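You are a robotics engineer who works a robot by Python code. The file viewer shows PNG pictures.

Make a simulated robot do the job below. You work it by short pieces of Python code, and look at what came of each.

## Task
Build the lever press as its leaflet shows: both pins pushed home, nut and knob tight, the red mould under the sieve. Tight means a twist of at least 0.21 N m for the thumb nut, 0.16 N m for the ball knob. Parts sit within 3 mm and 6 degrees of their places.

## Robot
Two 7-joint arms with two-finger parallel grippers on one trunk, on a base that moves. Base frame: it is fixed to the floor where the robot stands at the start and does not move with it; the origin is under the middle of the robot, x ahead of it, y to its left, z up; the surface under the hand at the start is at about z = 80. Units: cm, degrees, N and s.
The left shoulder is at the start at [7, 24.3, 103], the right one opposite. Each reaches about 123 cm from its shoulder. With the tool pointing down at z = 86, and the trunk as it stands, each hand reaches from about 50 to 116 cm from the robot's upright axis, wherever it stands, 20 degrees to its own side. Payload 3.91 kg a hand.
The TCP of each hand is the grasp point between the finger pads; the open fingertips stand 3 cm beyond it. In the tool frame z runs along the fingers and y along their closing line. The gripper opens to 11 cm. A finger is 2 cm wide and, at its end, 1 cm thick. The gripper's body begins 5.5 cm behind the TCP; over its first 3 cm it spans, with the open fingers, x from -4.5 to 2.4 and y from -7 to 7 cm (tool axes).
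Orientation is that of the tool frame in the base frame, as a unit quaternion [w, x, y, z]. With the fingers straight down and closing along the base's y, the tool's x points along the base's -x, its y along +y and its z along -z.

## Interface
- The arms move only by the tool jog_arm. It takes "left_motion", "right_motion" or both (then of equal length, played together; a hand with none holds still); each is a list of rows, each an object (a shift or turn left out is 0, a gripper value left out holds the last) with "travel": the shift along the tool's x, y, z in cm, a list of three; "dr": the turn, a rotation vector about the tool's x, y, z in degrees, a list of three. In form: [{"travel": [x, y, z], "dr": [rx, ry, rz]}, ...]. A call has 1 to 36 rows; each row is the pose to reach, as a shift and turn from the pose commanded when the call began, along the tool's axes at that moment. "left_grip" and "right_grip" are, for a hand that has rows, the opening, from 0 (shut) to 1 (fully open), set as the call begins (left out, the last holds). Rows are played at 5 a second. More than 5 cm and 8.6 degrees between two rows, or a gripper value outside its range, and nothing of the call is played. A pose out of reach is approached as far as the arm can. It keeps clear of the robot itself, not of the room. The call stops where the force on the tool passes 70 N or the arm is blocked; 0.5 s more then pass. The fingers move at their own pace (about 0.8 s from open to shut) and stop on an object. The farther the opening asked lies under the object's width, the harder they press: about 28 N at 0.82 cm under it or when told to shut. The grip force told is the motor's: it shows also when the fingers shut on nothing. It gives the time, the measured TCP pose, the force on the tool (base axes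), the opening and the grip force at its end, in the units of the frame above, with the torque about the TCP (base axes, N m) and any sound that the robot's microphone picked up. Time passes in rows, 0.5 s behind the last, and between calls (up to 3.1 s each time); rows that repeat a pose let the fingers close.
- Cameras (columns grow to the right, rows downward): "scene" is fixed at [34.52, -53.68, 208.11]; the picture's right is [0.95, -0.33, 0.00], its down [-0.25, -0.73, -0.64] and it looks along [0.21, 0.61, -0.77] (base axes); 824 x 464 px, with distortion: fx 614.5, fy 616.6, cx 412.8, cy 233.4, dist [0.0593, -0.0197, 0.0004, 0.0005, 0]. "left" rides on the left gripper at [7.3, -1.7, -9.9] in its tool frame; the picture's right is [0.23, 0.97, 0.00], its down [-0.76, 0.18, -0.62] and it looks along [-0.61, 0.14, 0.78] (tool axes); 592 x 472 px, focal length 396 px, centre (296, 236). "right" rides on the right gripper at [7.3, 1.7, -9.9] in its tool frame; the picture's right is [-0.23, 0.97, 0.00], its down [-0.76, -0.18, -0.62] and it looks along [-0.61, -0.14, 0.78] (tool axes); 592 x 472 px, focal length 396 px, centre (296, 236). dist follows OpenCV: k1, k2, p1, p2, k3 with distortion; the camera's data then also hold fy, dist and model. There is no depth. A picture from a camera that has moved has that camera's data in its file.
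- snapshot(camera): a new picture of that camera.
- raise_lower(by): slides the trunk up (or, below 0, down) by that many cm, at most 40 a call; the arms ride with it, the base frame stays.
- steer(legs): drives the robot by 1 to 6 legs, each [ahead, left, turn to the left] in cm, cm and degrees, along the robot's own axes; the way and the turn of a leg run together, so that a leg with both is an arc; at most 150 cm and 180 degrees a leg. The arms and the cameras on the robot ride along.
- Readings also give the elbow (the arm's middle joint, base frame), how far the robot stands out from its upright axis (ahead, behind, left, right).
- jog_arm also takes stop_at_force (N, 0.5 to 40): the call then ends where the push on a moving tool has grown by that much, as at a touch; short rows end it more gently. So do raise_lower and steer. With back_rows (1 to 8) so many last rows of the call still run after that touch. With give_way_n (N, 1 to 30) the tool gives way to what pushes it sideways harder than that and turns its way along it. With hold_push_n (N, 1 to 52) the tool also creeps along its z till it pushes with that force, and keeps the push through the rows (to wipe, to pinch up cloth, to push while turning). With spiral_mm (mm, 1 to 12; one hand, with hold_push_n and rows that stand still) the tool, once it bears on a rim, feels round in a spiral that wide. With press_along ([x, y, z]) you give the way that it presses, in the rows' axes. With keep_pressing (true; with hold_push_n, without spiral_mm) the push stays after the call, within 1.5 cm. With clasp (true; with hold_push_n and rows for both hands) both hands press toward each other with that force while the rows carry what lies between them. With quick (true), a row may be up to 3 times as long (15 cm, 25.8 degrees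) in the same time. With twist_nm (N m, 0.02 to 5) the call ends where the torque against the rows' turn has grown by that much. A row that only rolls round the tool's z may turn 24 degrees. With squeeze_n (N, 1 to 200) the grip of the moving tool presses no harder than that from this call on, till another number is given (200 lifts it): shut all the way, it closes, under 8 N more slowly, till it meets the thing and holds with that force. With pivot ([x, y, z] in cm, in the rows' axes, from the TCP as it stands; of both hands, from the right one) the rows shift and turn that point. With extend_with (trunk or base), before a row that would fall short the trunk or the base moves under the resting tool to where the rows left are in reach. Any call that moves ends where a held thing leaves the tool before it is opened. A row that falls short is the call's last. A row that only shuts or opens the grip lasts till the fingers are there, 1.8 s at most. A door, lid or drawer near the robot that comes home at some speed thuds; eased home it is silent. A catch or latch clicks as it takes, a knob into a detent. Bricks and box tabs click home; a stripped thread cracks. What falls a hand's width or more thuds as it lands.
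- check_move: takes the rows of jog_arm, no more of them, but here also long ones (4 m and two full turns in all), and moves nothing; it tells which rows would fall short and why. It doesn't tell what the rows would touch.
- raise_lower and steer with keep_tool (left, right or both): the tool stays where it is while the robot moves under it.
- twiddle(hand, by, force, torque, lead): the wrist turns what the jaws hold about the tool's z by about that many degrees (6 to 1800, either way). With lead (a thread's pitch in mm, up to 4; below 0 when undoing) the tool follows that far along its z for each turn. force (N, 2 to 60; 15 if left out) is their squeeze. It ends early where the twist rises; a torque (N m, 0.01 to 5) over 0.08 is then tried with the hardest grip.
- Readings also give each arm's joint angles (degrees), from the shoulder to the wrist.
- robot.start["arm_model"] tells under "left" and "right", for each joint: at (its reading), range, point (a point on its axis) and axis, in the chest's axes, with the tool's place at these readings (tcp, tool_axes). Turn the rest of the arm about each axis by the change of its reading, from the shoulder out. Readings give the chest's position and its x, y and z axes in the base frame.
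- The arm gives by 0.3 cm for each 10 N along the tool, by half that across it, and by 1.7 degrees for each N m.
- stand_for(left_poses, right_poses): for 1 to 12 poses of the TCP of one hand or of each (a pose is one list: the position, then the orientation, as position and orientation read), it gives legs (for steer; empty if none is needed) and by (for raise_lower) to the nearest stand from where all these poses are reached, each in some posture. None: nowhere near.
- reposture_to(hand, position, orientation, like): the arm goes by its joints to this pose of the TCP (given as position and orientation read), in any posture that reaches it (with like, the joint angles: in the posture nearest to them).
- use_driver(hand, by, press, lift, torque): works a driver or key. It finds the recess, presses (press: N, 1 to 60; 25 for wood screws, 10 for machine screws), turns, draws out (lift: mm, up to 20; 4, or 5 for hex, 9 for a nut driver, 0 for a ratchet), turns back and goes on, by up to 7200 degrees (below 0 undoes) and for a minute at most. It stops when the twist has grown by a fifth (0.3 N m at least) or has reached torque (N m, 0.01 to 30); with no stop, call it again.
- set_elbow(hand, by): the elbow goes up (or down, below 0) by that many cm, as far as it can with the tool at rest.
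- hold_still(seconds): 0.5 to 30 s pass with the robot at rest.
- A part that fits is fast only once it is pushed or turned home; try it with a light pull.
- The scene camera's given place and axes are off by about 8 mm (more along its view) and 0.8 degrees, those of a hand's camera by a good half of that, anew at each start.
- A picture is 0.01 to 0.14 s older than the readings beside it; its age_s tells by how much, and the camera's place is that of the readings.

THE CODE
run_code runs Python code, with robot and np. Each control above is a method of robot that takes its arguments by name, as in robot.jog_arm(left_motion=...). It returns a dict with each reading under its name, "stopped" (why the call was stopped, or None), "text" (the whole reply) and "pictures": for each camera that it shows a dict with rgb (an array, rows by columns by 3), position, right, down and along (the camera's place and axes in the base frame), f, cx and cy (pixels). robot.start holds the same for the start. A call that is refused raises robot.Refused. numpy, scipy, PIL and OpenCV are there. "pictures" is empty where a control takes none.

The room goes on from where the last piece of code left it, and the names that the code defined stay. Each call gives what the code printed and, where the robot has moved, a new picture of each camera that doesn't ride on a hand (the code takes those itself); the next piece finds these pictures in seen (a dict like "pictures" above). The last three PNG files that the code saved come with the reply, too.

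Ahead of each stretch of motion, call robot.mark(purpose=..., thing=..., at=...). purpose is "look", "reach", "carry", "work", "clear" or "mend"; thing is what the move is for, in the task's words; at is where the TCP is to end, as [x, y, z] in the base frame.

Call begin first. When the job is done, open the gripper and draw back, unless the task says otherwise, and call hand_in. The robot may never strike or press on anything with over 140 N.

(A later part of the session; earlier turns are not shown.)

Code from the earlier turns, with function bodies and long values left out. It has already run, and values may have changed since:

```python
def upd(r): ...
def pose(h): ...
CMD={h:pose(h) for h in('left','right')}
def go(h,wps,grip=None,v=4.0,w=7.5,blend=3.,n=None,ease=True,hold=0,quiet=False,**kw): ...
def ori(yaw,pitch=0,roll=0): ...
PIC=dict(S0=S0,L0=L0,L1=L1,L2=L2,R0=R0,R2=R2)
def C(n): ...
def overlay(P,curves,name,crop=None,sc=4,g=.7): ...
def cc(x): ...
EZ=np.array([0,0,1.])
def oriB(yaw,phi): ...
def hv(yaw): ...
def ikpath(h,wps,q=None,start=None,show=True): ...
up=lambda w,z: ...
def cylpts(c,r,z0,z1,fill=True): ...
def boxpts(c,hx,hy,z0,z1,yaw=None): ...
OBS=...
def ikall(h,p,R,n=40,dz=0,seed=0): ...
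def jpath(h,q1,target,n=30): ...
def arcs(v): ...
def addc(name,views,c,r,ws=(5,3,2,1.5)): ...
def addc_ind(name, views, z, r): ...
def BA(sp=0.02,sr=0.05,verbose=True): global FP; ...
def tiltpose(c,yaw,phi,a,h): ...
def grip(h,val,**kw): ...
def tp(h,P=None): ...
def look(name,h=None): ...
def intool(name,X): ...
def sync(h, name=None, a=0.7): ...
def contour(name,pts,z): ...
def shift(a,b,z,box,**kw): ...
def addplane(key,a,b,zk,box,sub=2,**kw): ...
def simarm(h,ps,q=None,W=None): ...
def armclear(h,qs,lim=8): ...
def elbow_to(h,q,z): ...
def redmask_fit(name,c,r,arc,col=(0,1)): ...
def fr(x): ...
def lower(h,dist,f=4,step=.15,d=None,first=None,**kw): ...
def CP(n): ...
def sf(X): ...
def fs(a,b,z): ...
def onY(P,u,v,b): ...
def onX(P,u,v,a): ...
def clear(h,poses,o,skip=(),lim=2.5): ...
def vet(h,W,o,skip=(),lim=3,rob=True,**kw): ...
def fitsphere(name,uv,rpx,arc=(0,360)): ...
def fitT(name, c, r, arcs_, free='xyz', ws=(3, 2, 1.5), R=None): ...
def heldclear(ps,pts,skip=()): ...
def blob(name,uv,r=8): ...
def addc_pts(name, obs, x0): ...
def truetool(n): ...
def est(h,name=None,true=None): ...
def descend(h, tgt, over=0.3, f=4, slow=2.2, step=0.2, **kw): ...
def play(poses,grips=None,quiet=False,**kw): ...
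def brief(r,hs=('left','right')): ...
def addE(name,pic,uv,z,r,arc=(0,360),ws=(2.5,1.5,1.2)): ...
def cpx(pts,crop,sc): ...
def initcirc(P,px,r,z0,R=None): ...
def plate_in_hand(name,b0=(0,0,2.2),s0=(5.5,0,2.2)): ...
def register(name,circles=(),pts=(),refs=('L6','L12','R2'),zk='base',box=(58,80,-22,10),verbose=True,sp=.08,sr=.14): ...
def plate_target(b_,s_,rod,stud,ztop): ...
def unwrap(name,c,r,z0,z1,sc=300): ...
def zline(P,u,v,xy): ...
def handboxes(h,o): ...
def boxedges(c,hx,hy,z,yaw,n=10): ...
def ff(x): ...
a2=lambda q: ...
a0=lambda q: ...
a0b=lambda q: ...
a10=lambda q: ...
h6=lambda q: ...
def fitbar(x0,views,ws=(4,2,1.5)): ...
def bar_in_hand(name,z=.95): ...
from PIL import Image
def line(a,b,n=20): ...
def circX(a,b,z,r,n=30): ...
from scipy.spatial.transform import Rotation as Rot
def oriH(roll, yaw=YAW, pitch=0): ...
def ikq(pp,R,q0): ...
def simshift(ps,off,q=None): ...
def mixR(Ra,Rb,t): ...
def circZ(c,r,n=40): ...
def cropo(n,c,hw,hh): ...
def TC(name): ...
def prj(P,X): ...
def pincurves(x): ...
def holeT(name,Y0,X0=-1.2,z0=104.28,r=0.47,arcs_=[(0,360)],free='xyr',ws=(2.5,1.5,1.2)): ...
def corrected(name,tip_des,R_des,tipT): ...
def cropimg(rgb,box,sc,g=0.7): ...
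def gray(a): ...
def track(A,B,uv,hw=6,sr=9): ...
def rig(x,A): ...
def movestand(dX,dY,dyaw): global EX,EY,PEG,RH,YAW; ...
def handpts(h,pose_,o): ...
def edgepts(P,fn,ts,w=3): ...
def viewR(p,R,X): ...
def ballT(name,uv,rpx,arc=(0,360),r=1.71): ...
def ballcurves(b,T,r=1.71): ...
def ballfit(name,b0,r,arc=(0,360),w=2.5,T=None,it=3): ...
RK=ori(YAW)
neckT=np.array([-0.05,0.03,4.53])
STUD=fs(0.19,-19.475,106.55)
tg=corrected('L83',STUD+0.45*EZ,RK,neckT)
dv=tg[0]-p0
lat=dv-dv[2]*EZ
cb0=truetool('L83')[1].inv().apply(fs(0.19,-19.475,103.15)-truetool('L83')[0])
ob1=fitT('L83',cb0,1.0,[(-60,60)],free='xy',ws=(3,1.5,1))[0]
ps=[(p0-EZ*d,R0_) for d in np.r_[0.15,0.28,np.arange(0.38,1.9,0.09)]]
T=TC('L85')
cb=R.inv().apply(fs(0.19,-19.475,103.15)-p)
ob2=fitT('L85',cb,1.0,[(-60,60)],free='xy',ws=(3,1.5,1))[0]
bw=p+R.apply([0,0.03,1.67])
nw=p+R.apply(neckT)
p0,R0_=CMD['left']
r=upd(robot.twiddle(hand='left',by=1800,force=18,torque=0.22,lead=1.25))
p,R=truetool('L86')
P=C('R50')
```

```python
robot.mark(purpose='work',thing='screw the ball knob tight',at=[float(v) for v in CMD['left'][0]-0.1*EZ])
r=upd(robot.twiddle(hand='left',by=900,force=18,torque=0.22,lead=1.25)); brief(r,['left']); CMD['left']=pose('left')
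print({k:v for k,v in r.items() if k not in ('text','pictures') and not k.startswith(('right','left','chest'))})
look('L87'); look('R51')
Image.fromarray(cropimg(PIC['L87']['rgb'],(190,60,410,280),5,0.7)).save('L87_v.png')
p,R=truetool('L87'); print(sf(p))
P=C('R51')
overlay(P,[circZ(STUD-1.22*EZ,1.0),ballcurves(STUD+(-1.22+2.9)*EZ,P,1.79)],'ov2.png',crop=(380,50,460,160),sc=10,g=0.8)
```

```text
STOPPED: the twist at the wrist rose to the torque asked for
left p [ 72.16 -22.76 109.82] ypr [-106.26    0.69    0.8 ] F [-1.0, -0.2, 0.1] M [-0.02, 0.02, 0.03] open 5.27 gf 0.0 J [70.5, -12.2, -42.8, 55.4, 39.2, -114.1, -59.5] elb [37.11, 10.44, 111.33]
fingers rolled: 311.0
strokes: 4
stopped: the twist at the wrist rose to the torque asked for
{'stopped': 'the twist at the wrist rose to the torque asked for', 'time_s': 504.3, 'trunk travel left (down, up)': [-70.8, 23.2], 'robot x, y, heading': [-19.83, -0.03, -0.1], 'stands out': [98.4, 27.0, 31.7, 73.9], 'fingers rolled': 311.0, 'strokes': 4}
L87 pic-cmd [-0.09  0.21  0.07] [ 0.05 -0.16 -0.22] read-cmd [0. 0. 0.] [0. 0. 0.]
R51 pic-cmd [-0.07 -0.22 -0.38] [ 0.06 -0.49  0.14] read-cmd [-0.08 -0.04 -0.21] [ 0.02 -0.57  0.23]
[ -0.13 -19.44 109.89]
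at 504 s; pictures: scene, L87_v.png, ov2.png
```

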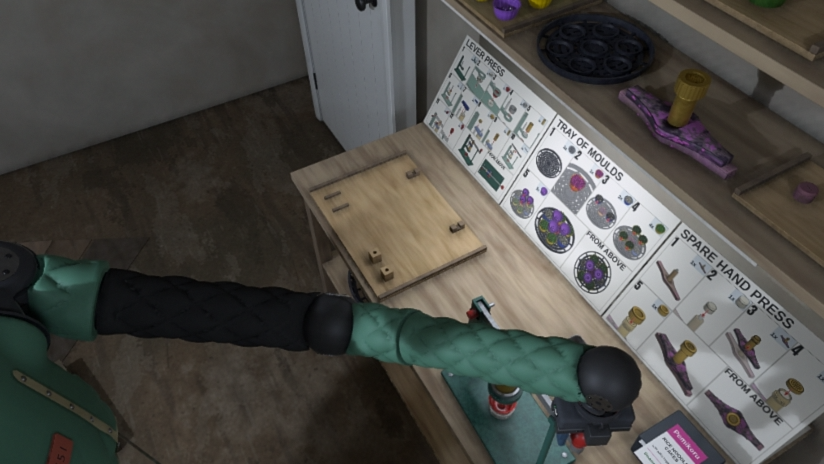

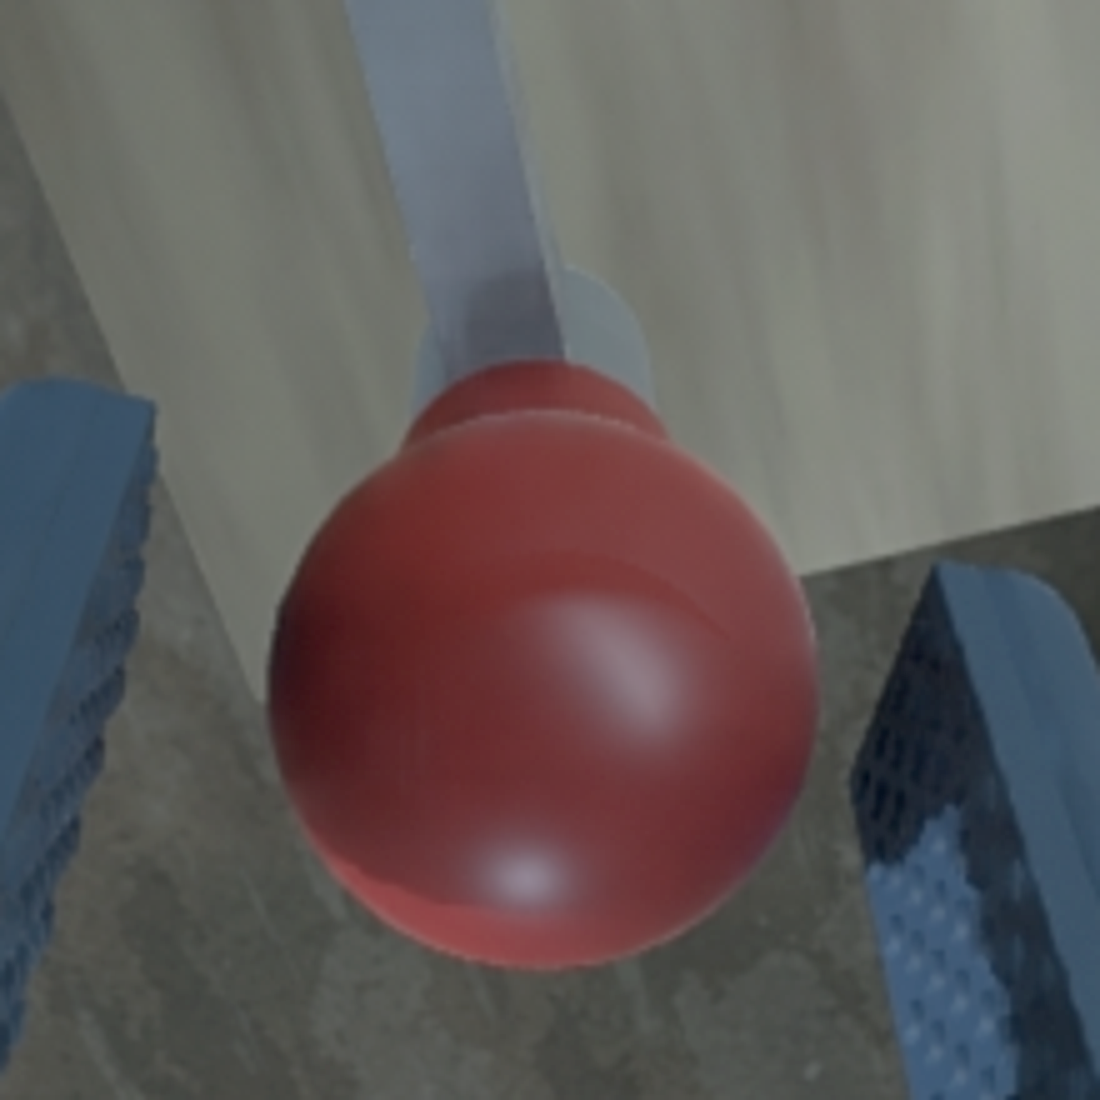

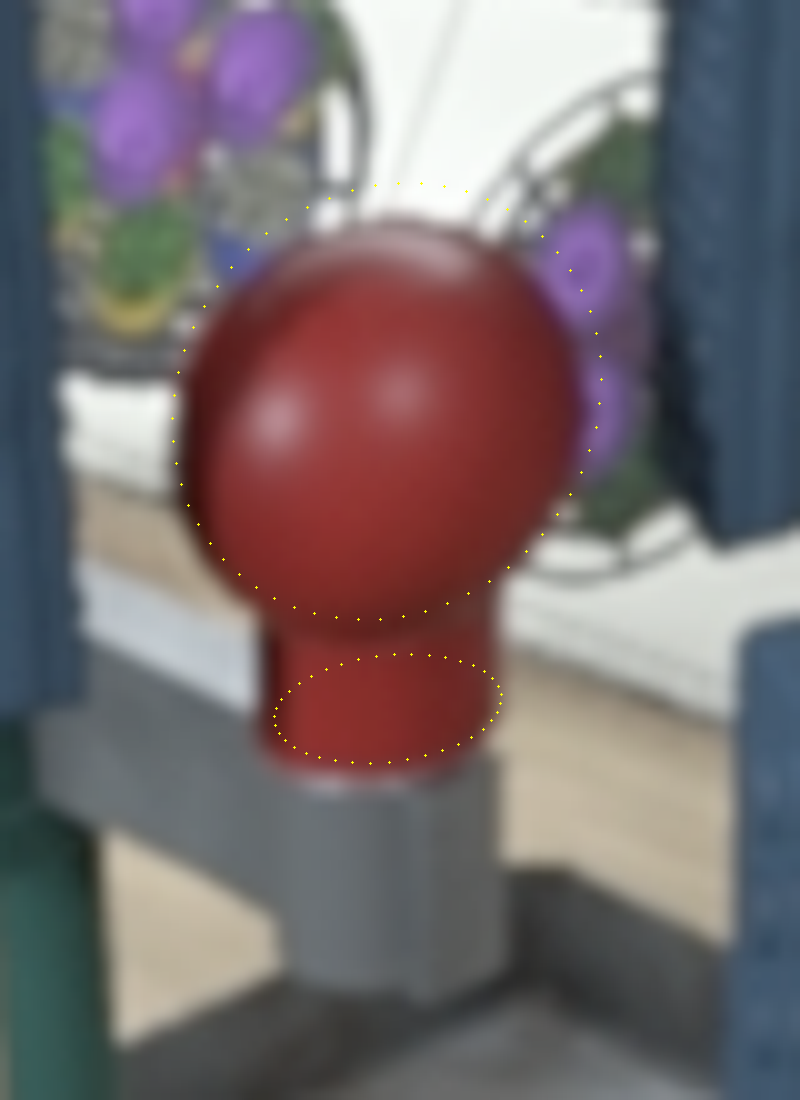

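```python
Image.fromarray(np.concatenate([cropimg(PIC['R46']['rgb'],(250,42,350,132),9,0.8),cropimg(PIC['R51']['rgb'],(250,42,350,132),9,0.8)],1)).save('cmp_r.png')
for nm,uv in [('post top',(277,54)),('post pin head',(266,70)),('post pin tip',(295,57)),('fork top',(309,75)),('fork pin head',(300,90)),('fork pin tip',(333,76)),('mould',(340,205)),('screw',(282,199)),('screw2',(429,249)),('nut',(300,104))]:
    d,mx=track(PIC['R46']['rgb'],PIC['R51']['rgb'],uv,hw=5,sr=5); print(nm,d.round(2),round(mx,2))
Image.fromarray(cropimg(PIC['R51']['rgb'],(230,20,480,310),4,0.75)).save('R51_v.png')
```

```text
post top [ 0.33 -0.17] 0.96
post pin head [ 1. -1.] 0.87
post pin tip [0.   0.17] 0.88
fork top [-0.17  0.5 ] 0.98
fork pin head [-0.67 -0.17] 0.99
fork pin tip [-0.67 -0.17] 0.97
mould [0.33 0.  ] 0.99
screw [0.17 0.  ] 1.0
screw2 [0.33 0.  ] 1.0
nut [-0.17 -0.5 ] 0.96
at 504 s; pictures: cmp_r.png, R51_v.png
```

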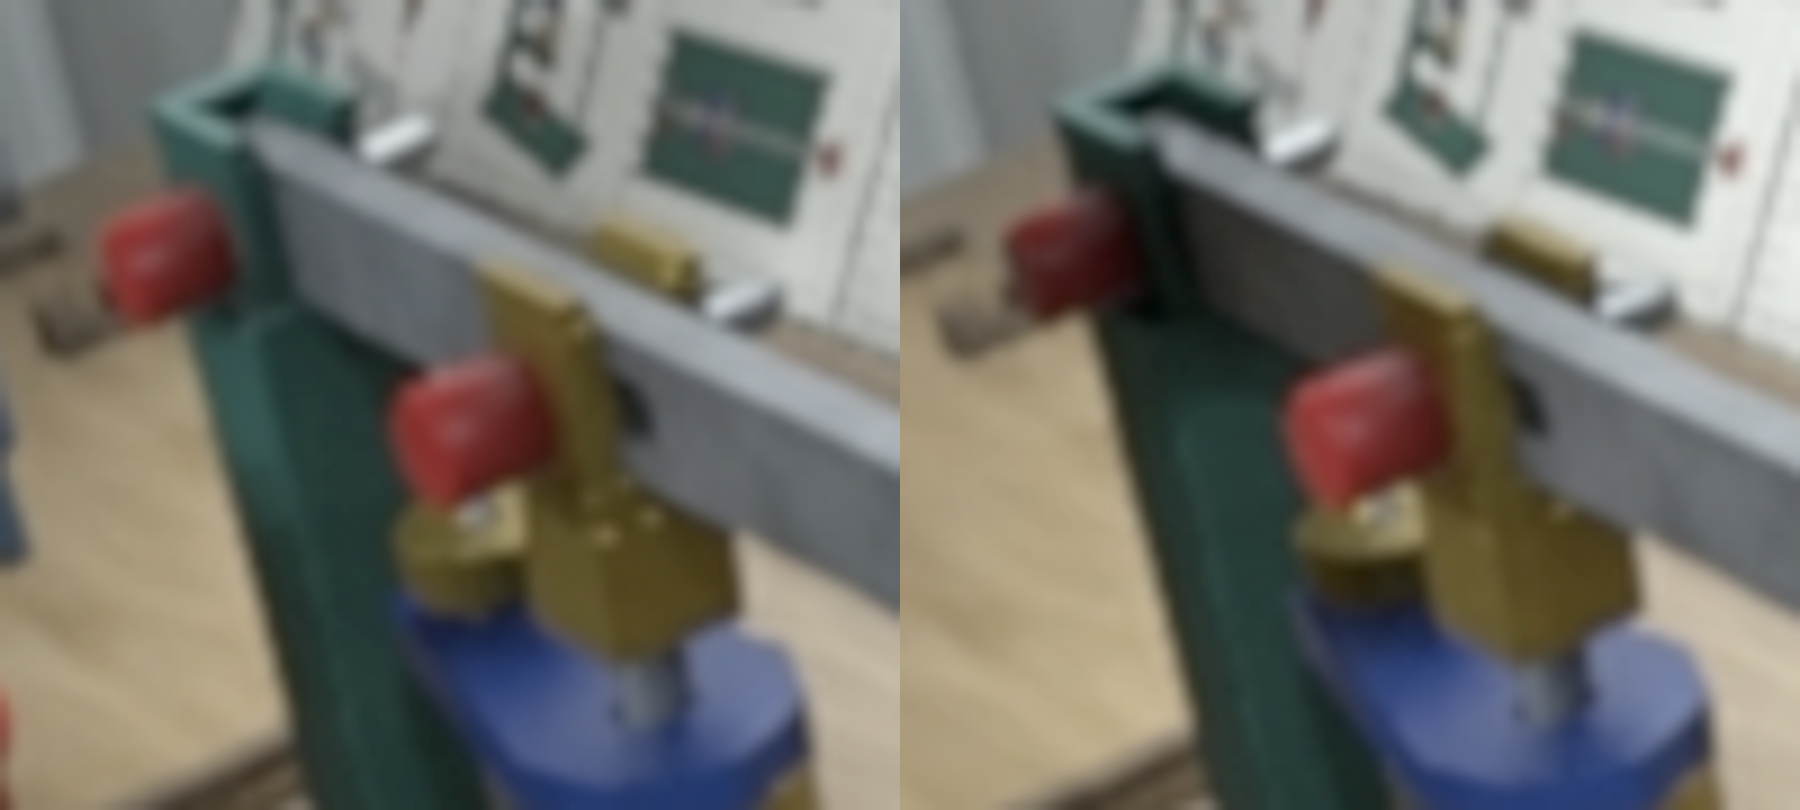

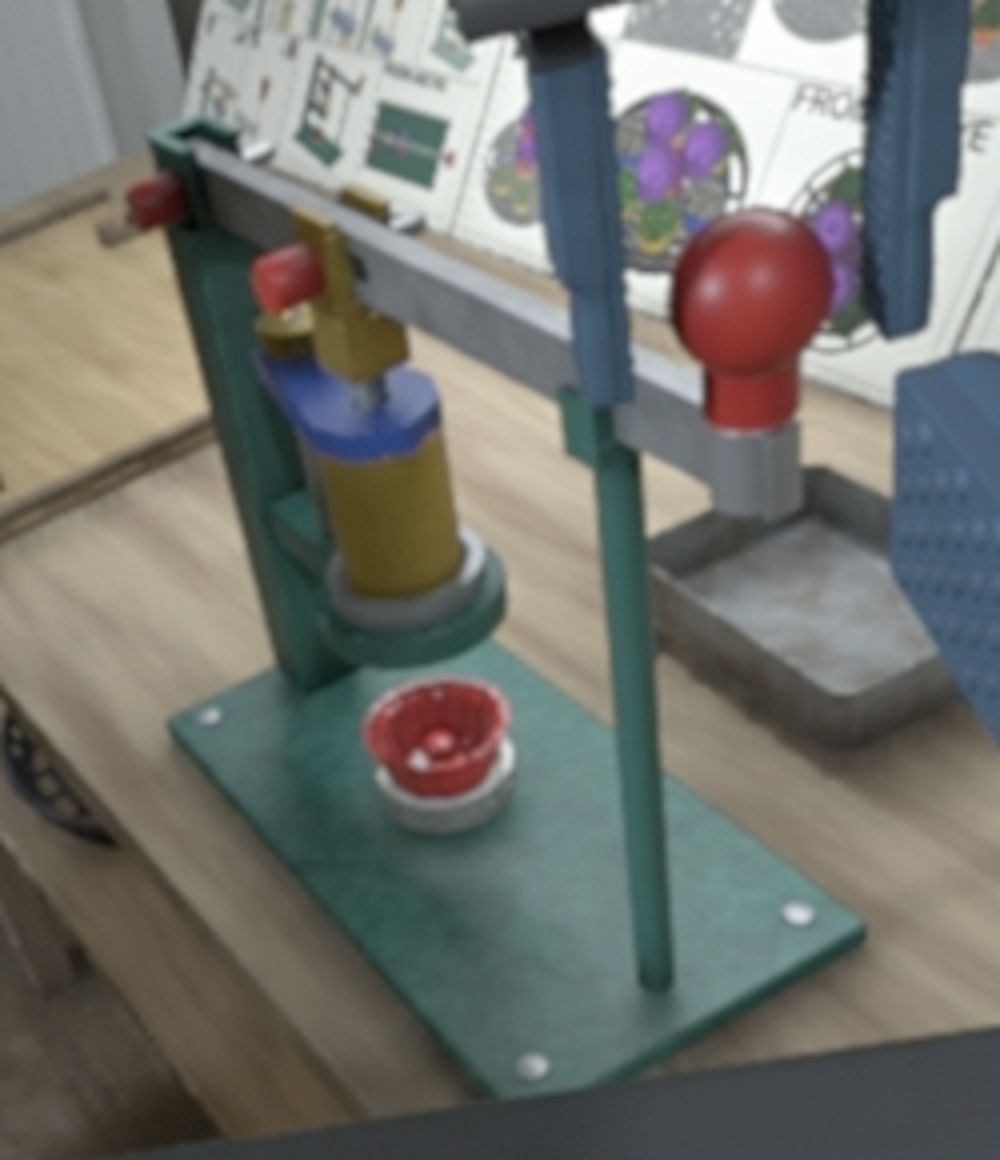

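```python
OBS['bknob']=np.array([STUD+1.68*EZ+1.8*v/np.linalg.norm(v) for v in np.random.RandomState(1).randn(150,3)])
p0,R0_=CMD['left']
Rf=ori(-100)*Rot.from_euler('x',0,degrees=True)
W5=[(p0+EZ*7.0,R0_),(np.array([63,-12,119.]),R0_),(np.array([51,8,118.]),Rf)]
vet('left',W5,5.3,lim=5)
robot.mark(purpose='clear',thing='ball knob',at=[51,8,118])
r=go('left',W5,grip=1.0)
look('L88'); look('R52')
Image.fromarray(cropimg(PIC['L88']['rgb'],(0,0,592,400),2,0.7)).save('L88_v.png')
Image.fromarray(cropimg(PIC['R52']['rgb'],(230,20,480,310),4,0.75)).save('R52_v.png')
s=robot.snapshot(camera='scene'); PIC['S88']=s['pictures']['scene']
Image.fromarray(cropimg(PIC['S88']['rgb'],(420,280,640,464),6,0.75)).save('S88_v.png')
```

```text
clear 13 {'rest': (4.9, 'f-t', 0), 'lever': (2.95, 'f-t', 0), 'bknob': (0.78, 'f+t', 0)}
arm {} end q [  76.   33.  -59.  110.   86. -115.  -26.] elbow [ 34.  50. 117.]
every row is in reach
left p [ 50.96   8.04 117.84] ypr [-99.82  -0.16   0.01] F [0.2, 0.2, 0.8] M [0.03, 0.0, -0.03] open 11.01 gf 0.1 J [90.2, 37.3, -77.5, 110.3, 94.2, -101.3, -26.3] elb [32.22, 54.06, 126.98]
L88 pic-cmd [-0.14  0.03 -0.03] [-0.11 -0.01  0.07] read-cmd [-0.04  0.04 -0.16] [-0.16  0.01  0.18]
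R52 pic-cmd [-0.03 -0.09 -0.33] [ 0.16 -0.52  0.22] read-cmd [-0.01 -0.15 -0.39] [ 0.15 -0.48  0.23]
at 507 s; pictures: scene, L88_v.png, R52_v.png, S88_v.png
```

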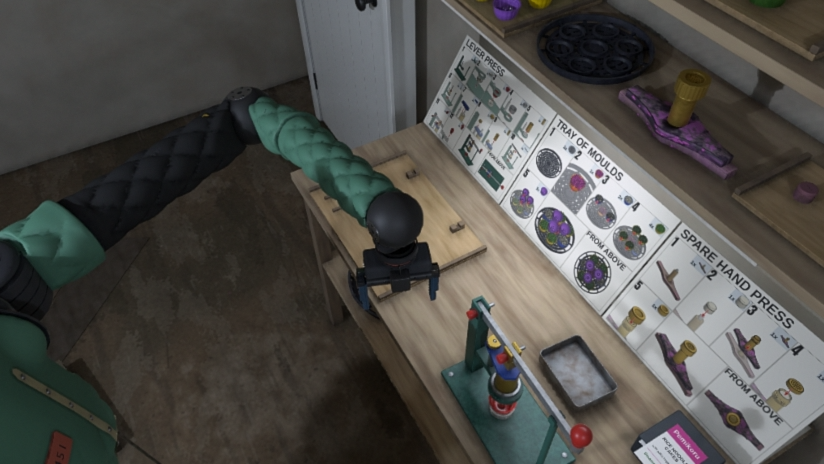

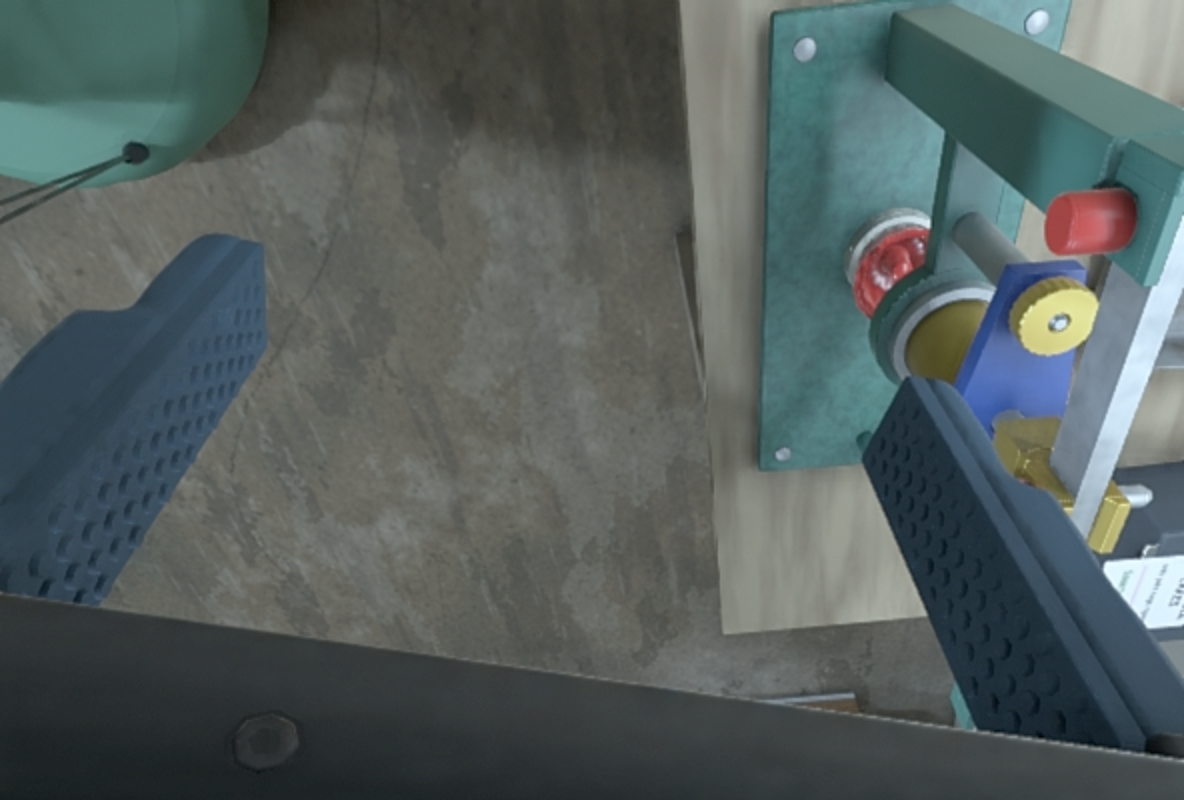

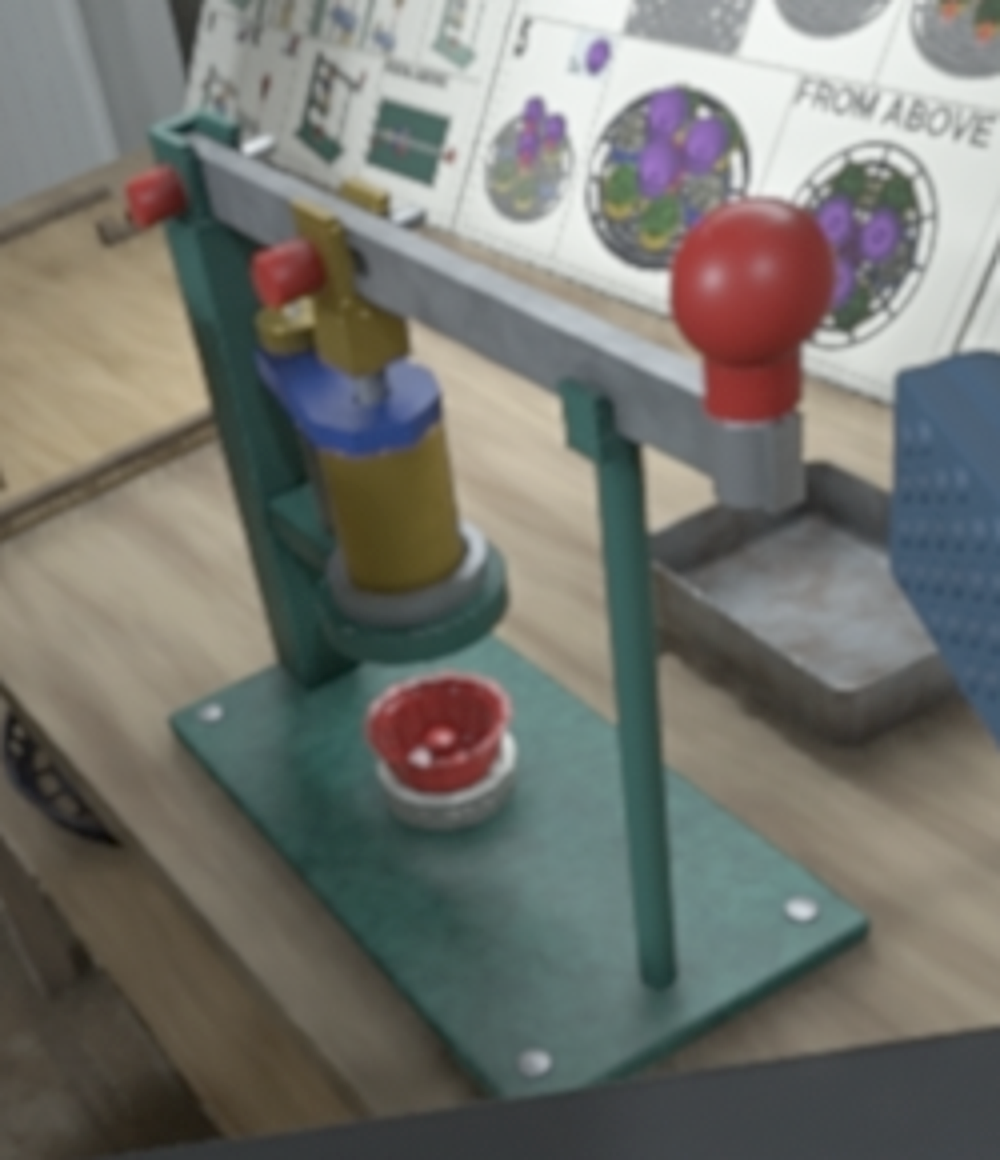

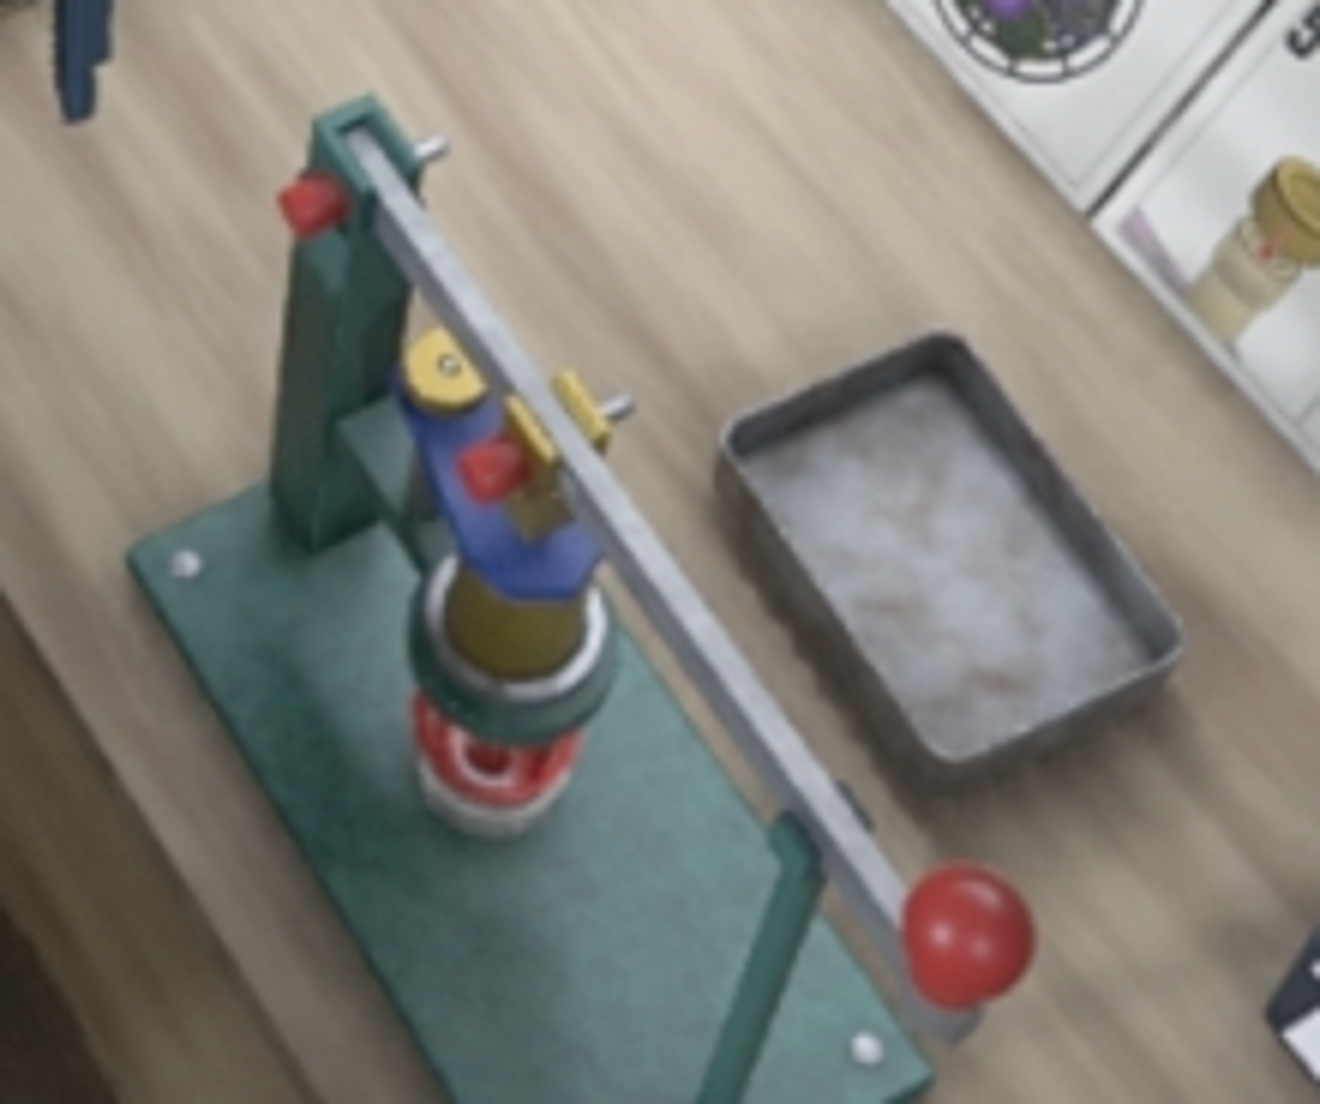

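```python
for nm,A,uv in [('post top','S73',(479,302)),('post pin tip','S73',(492,304.5)),('post pin head','S73',(471,314)),('fork far cheek','S78',(517,347)),('fork pin tip','S78',(524,348)),('mould','S73',(502,408)),('tray block','S73',(387,273))]:
    d,mx=track(PIC[A]['rgb'],PIC['S88']['rgb'],uv,hw=3,sr=4); print(nm,(d*0.19).round(2),'cm',round(mx,2))
Image.fromarray(np.concatenate([cropimg(PIC['S0']['rgb'],(280,0,824,464),2,0.8),cropimg(PIC['S88']['rgb'],(280,0,824,464),2,0.8)],1)).save('cmp_s.png')
```

```text
post top [-0.03  0.  ] cm 0.97
post pin tip [0.03 0.03] cm 0.99
post pin head [0. 0.] cm 0.97
fork far cheek [-0.19 -0.06] cm 0.96
fork pin tip [-0.16 -0.03] cm 0.98
mould [0. 0.] cm 1.0
tray block [-0.76  0.44] cm 0.65
at 507 s; pictures: none, as the robot has not moved
```

```python
Image.fromarray(np.concatenate([cropimg(PIC['S0']['rgb'],(280,0,824,464),1,0.8),cropimg(PIC['S88']['rgb'],(280,0,824,464),1,0.8)],1)).resize((1632,696),Image.LANCZOS).save('final_cmp.png')
```

```text
at 507 s; pictures: final_cmp.png
```

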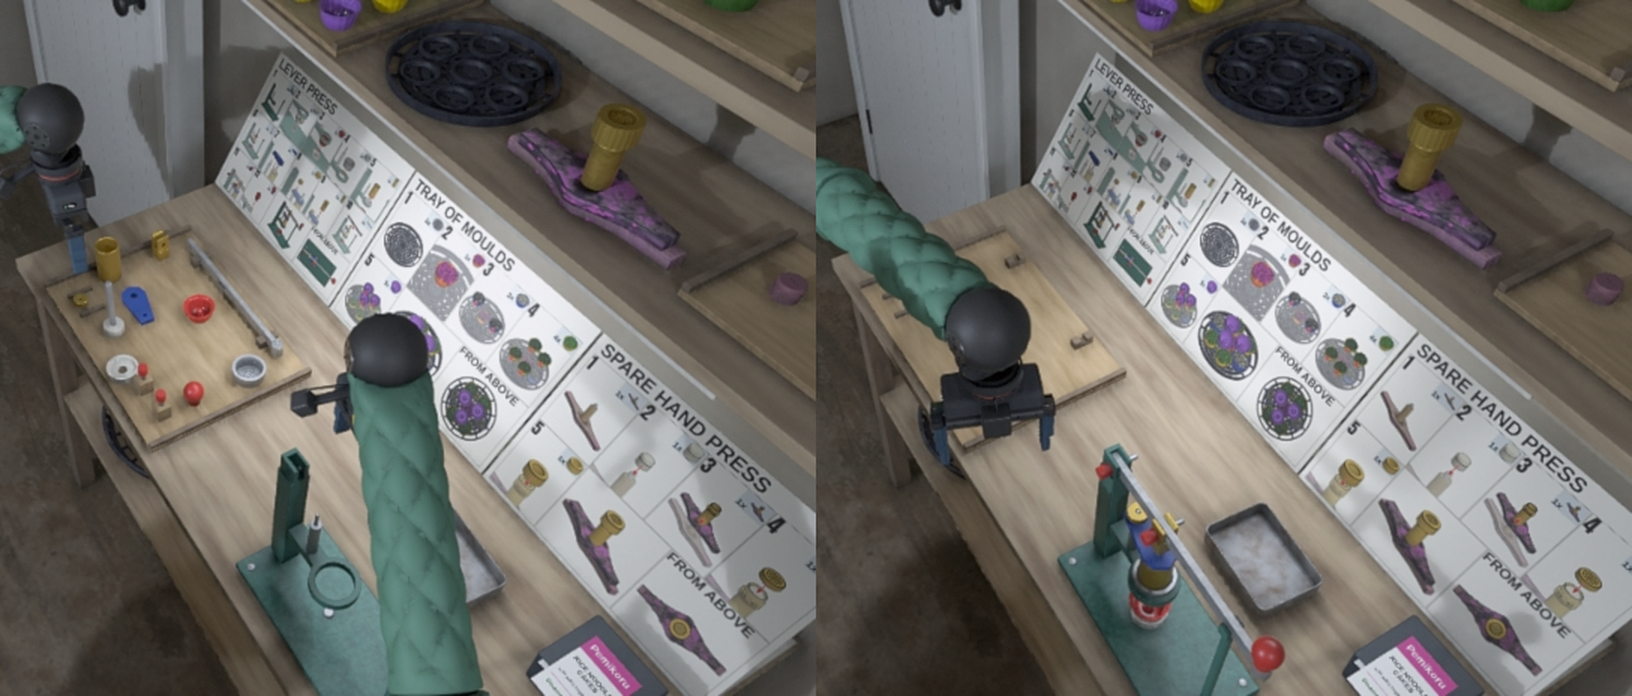

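Request:
hand_in()

```text
Handed in.
```

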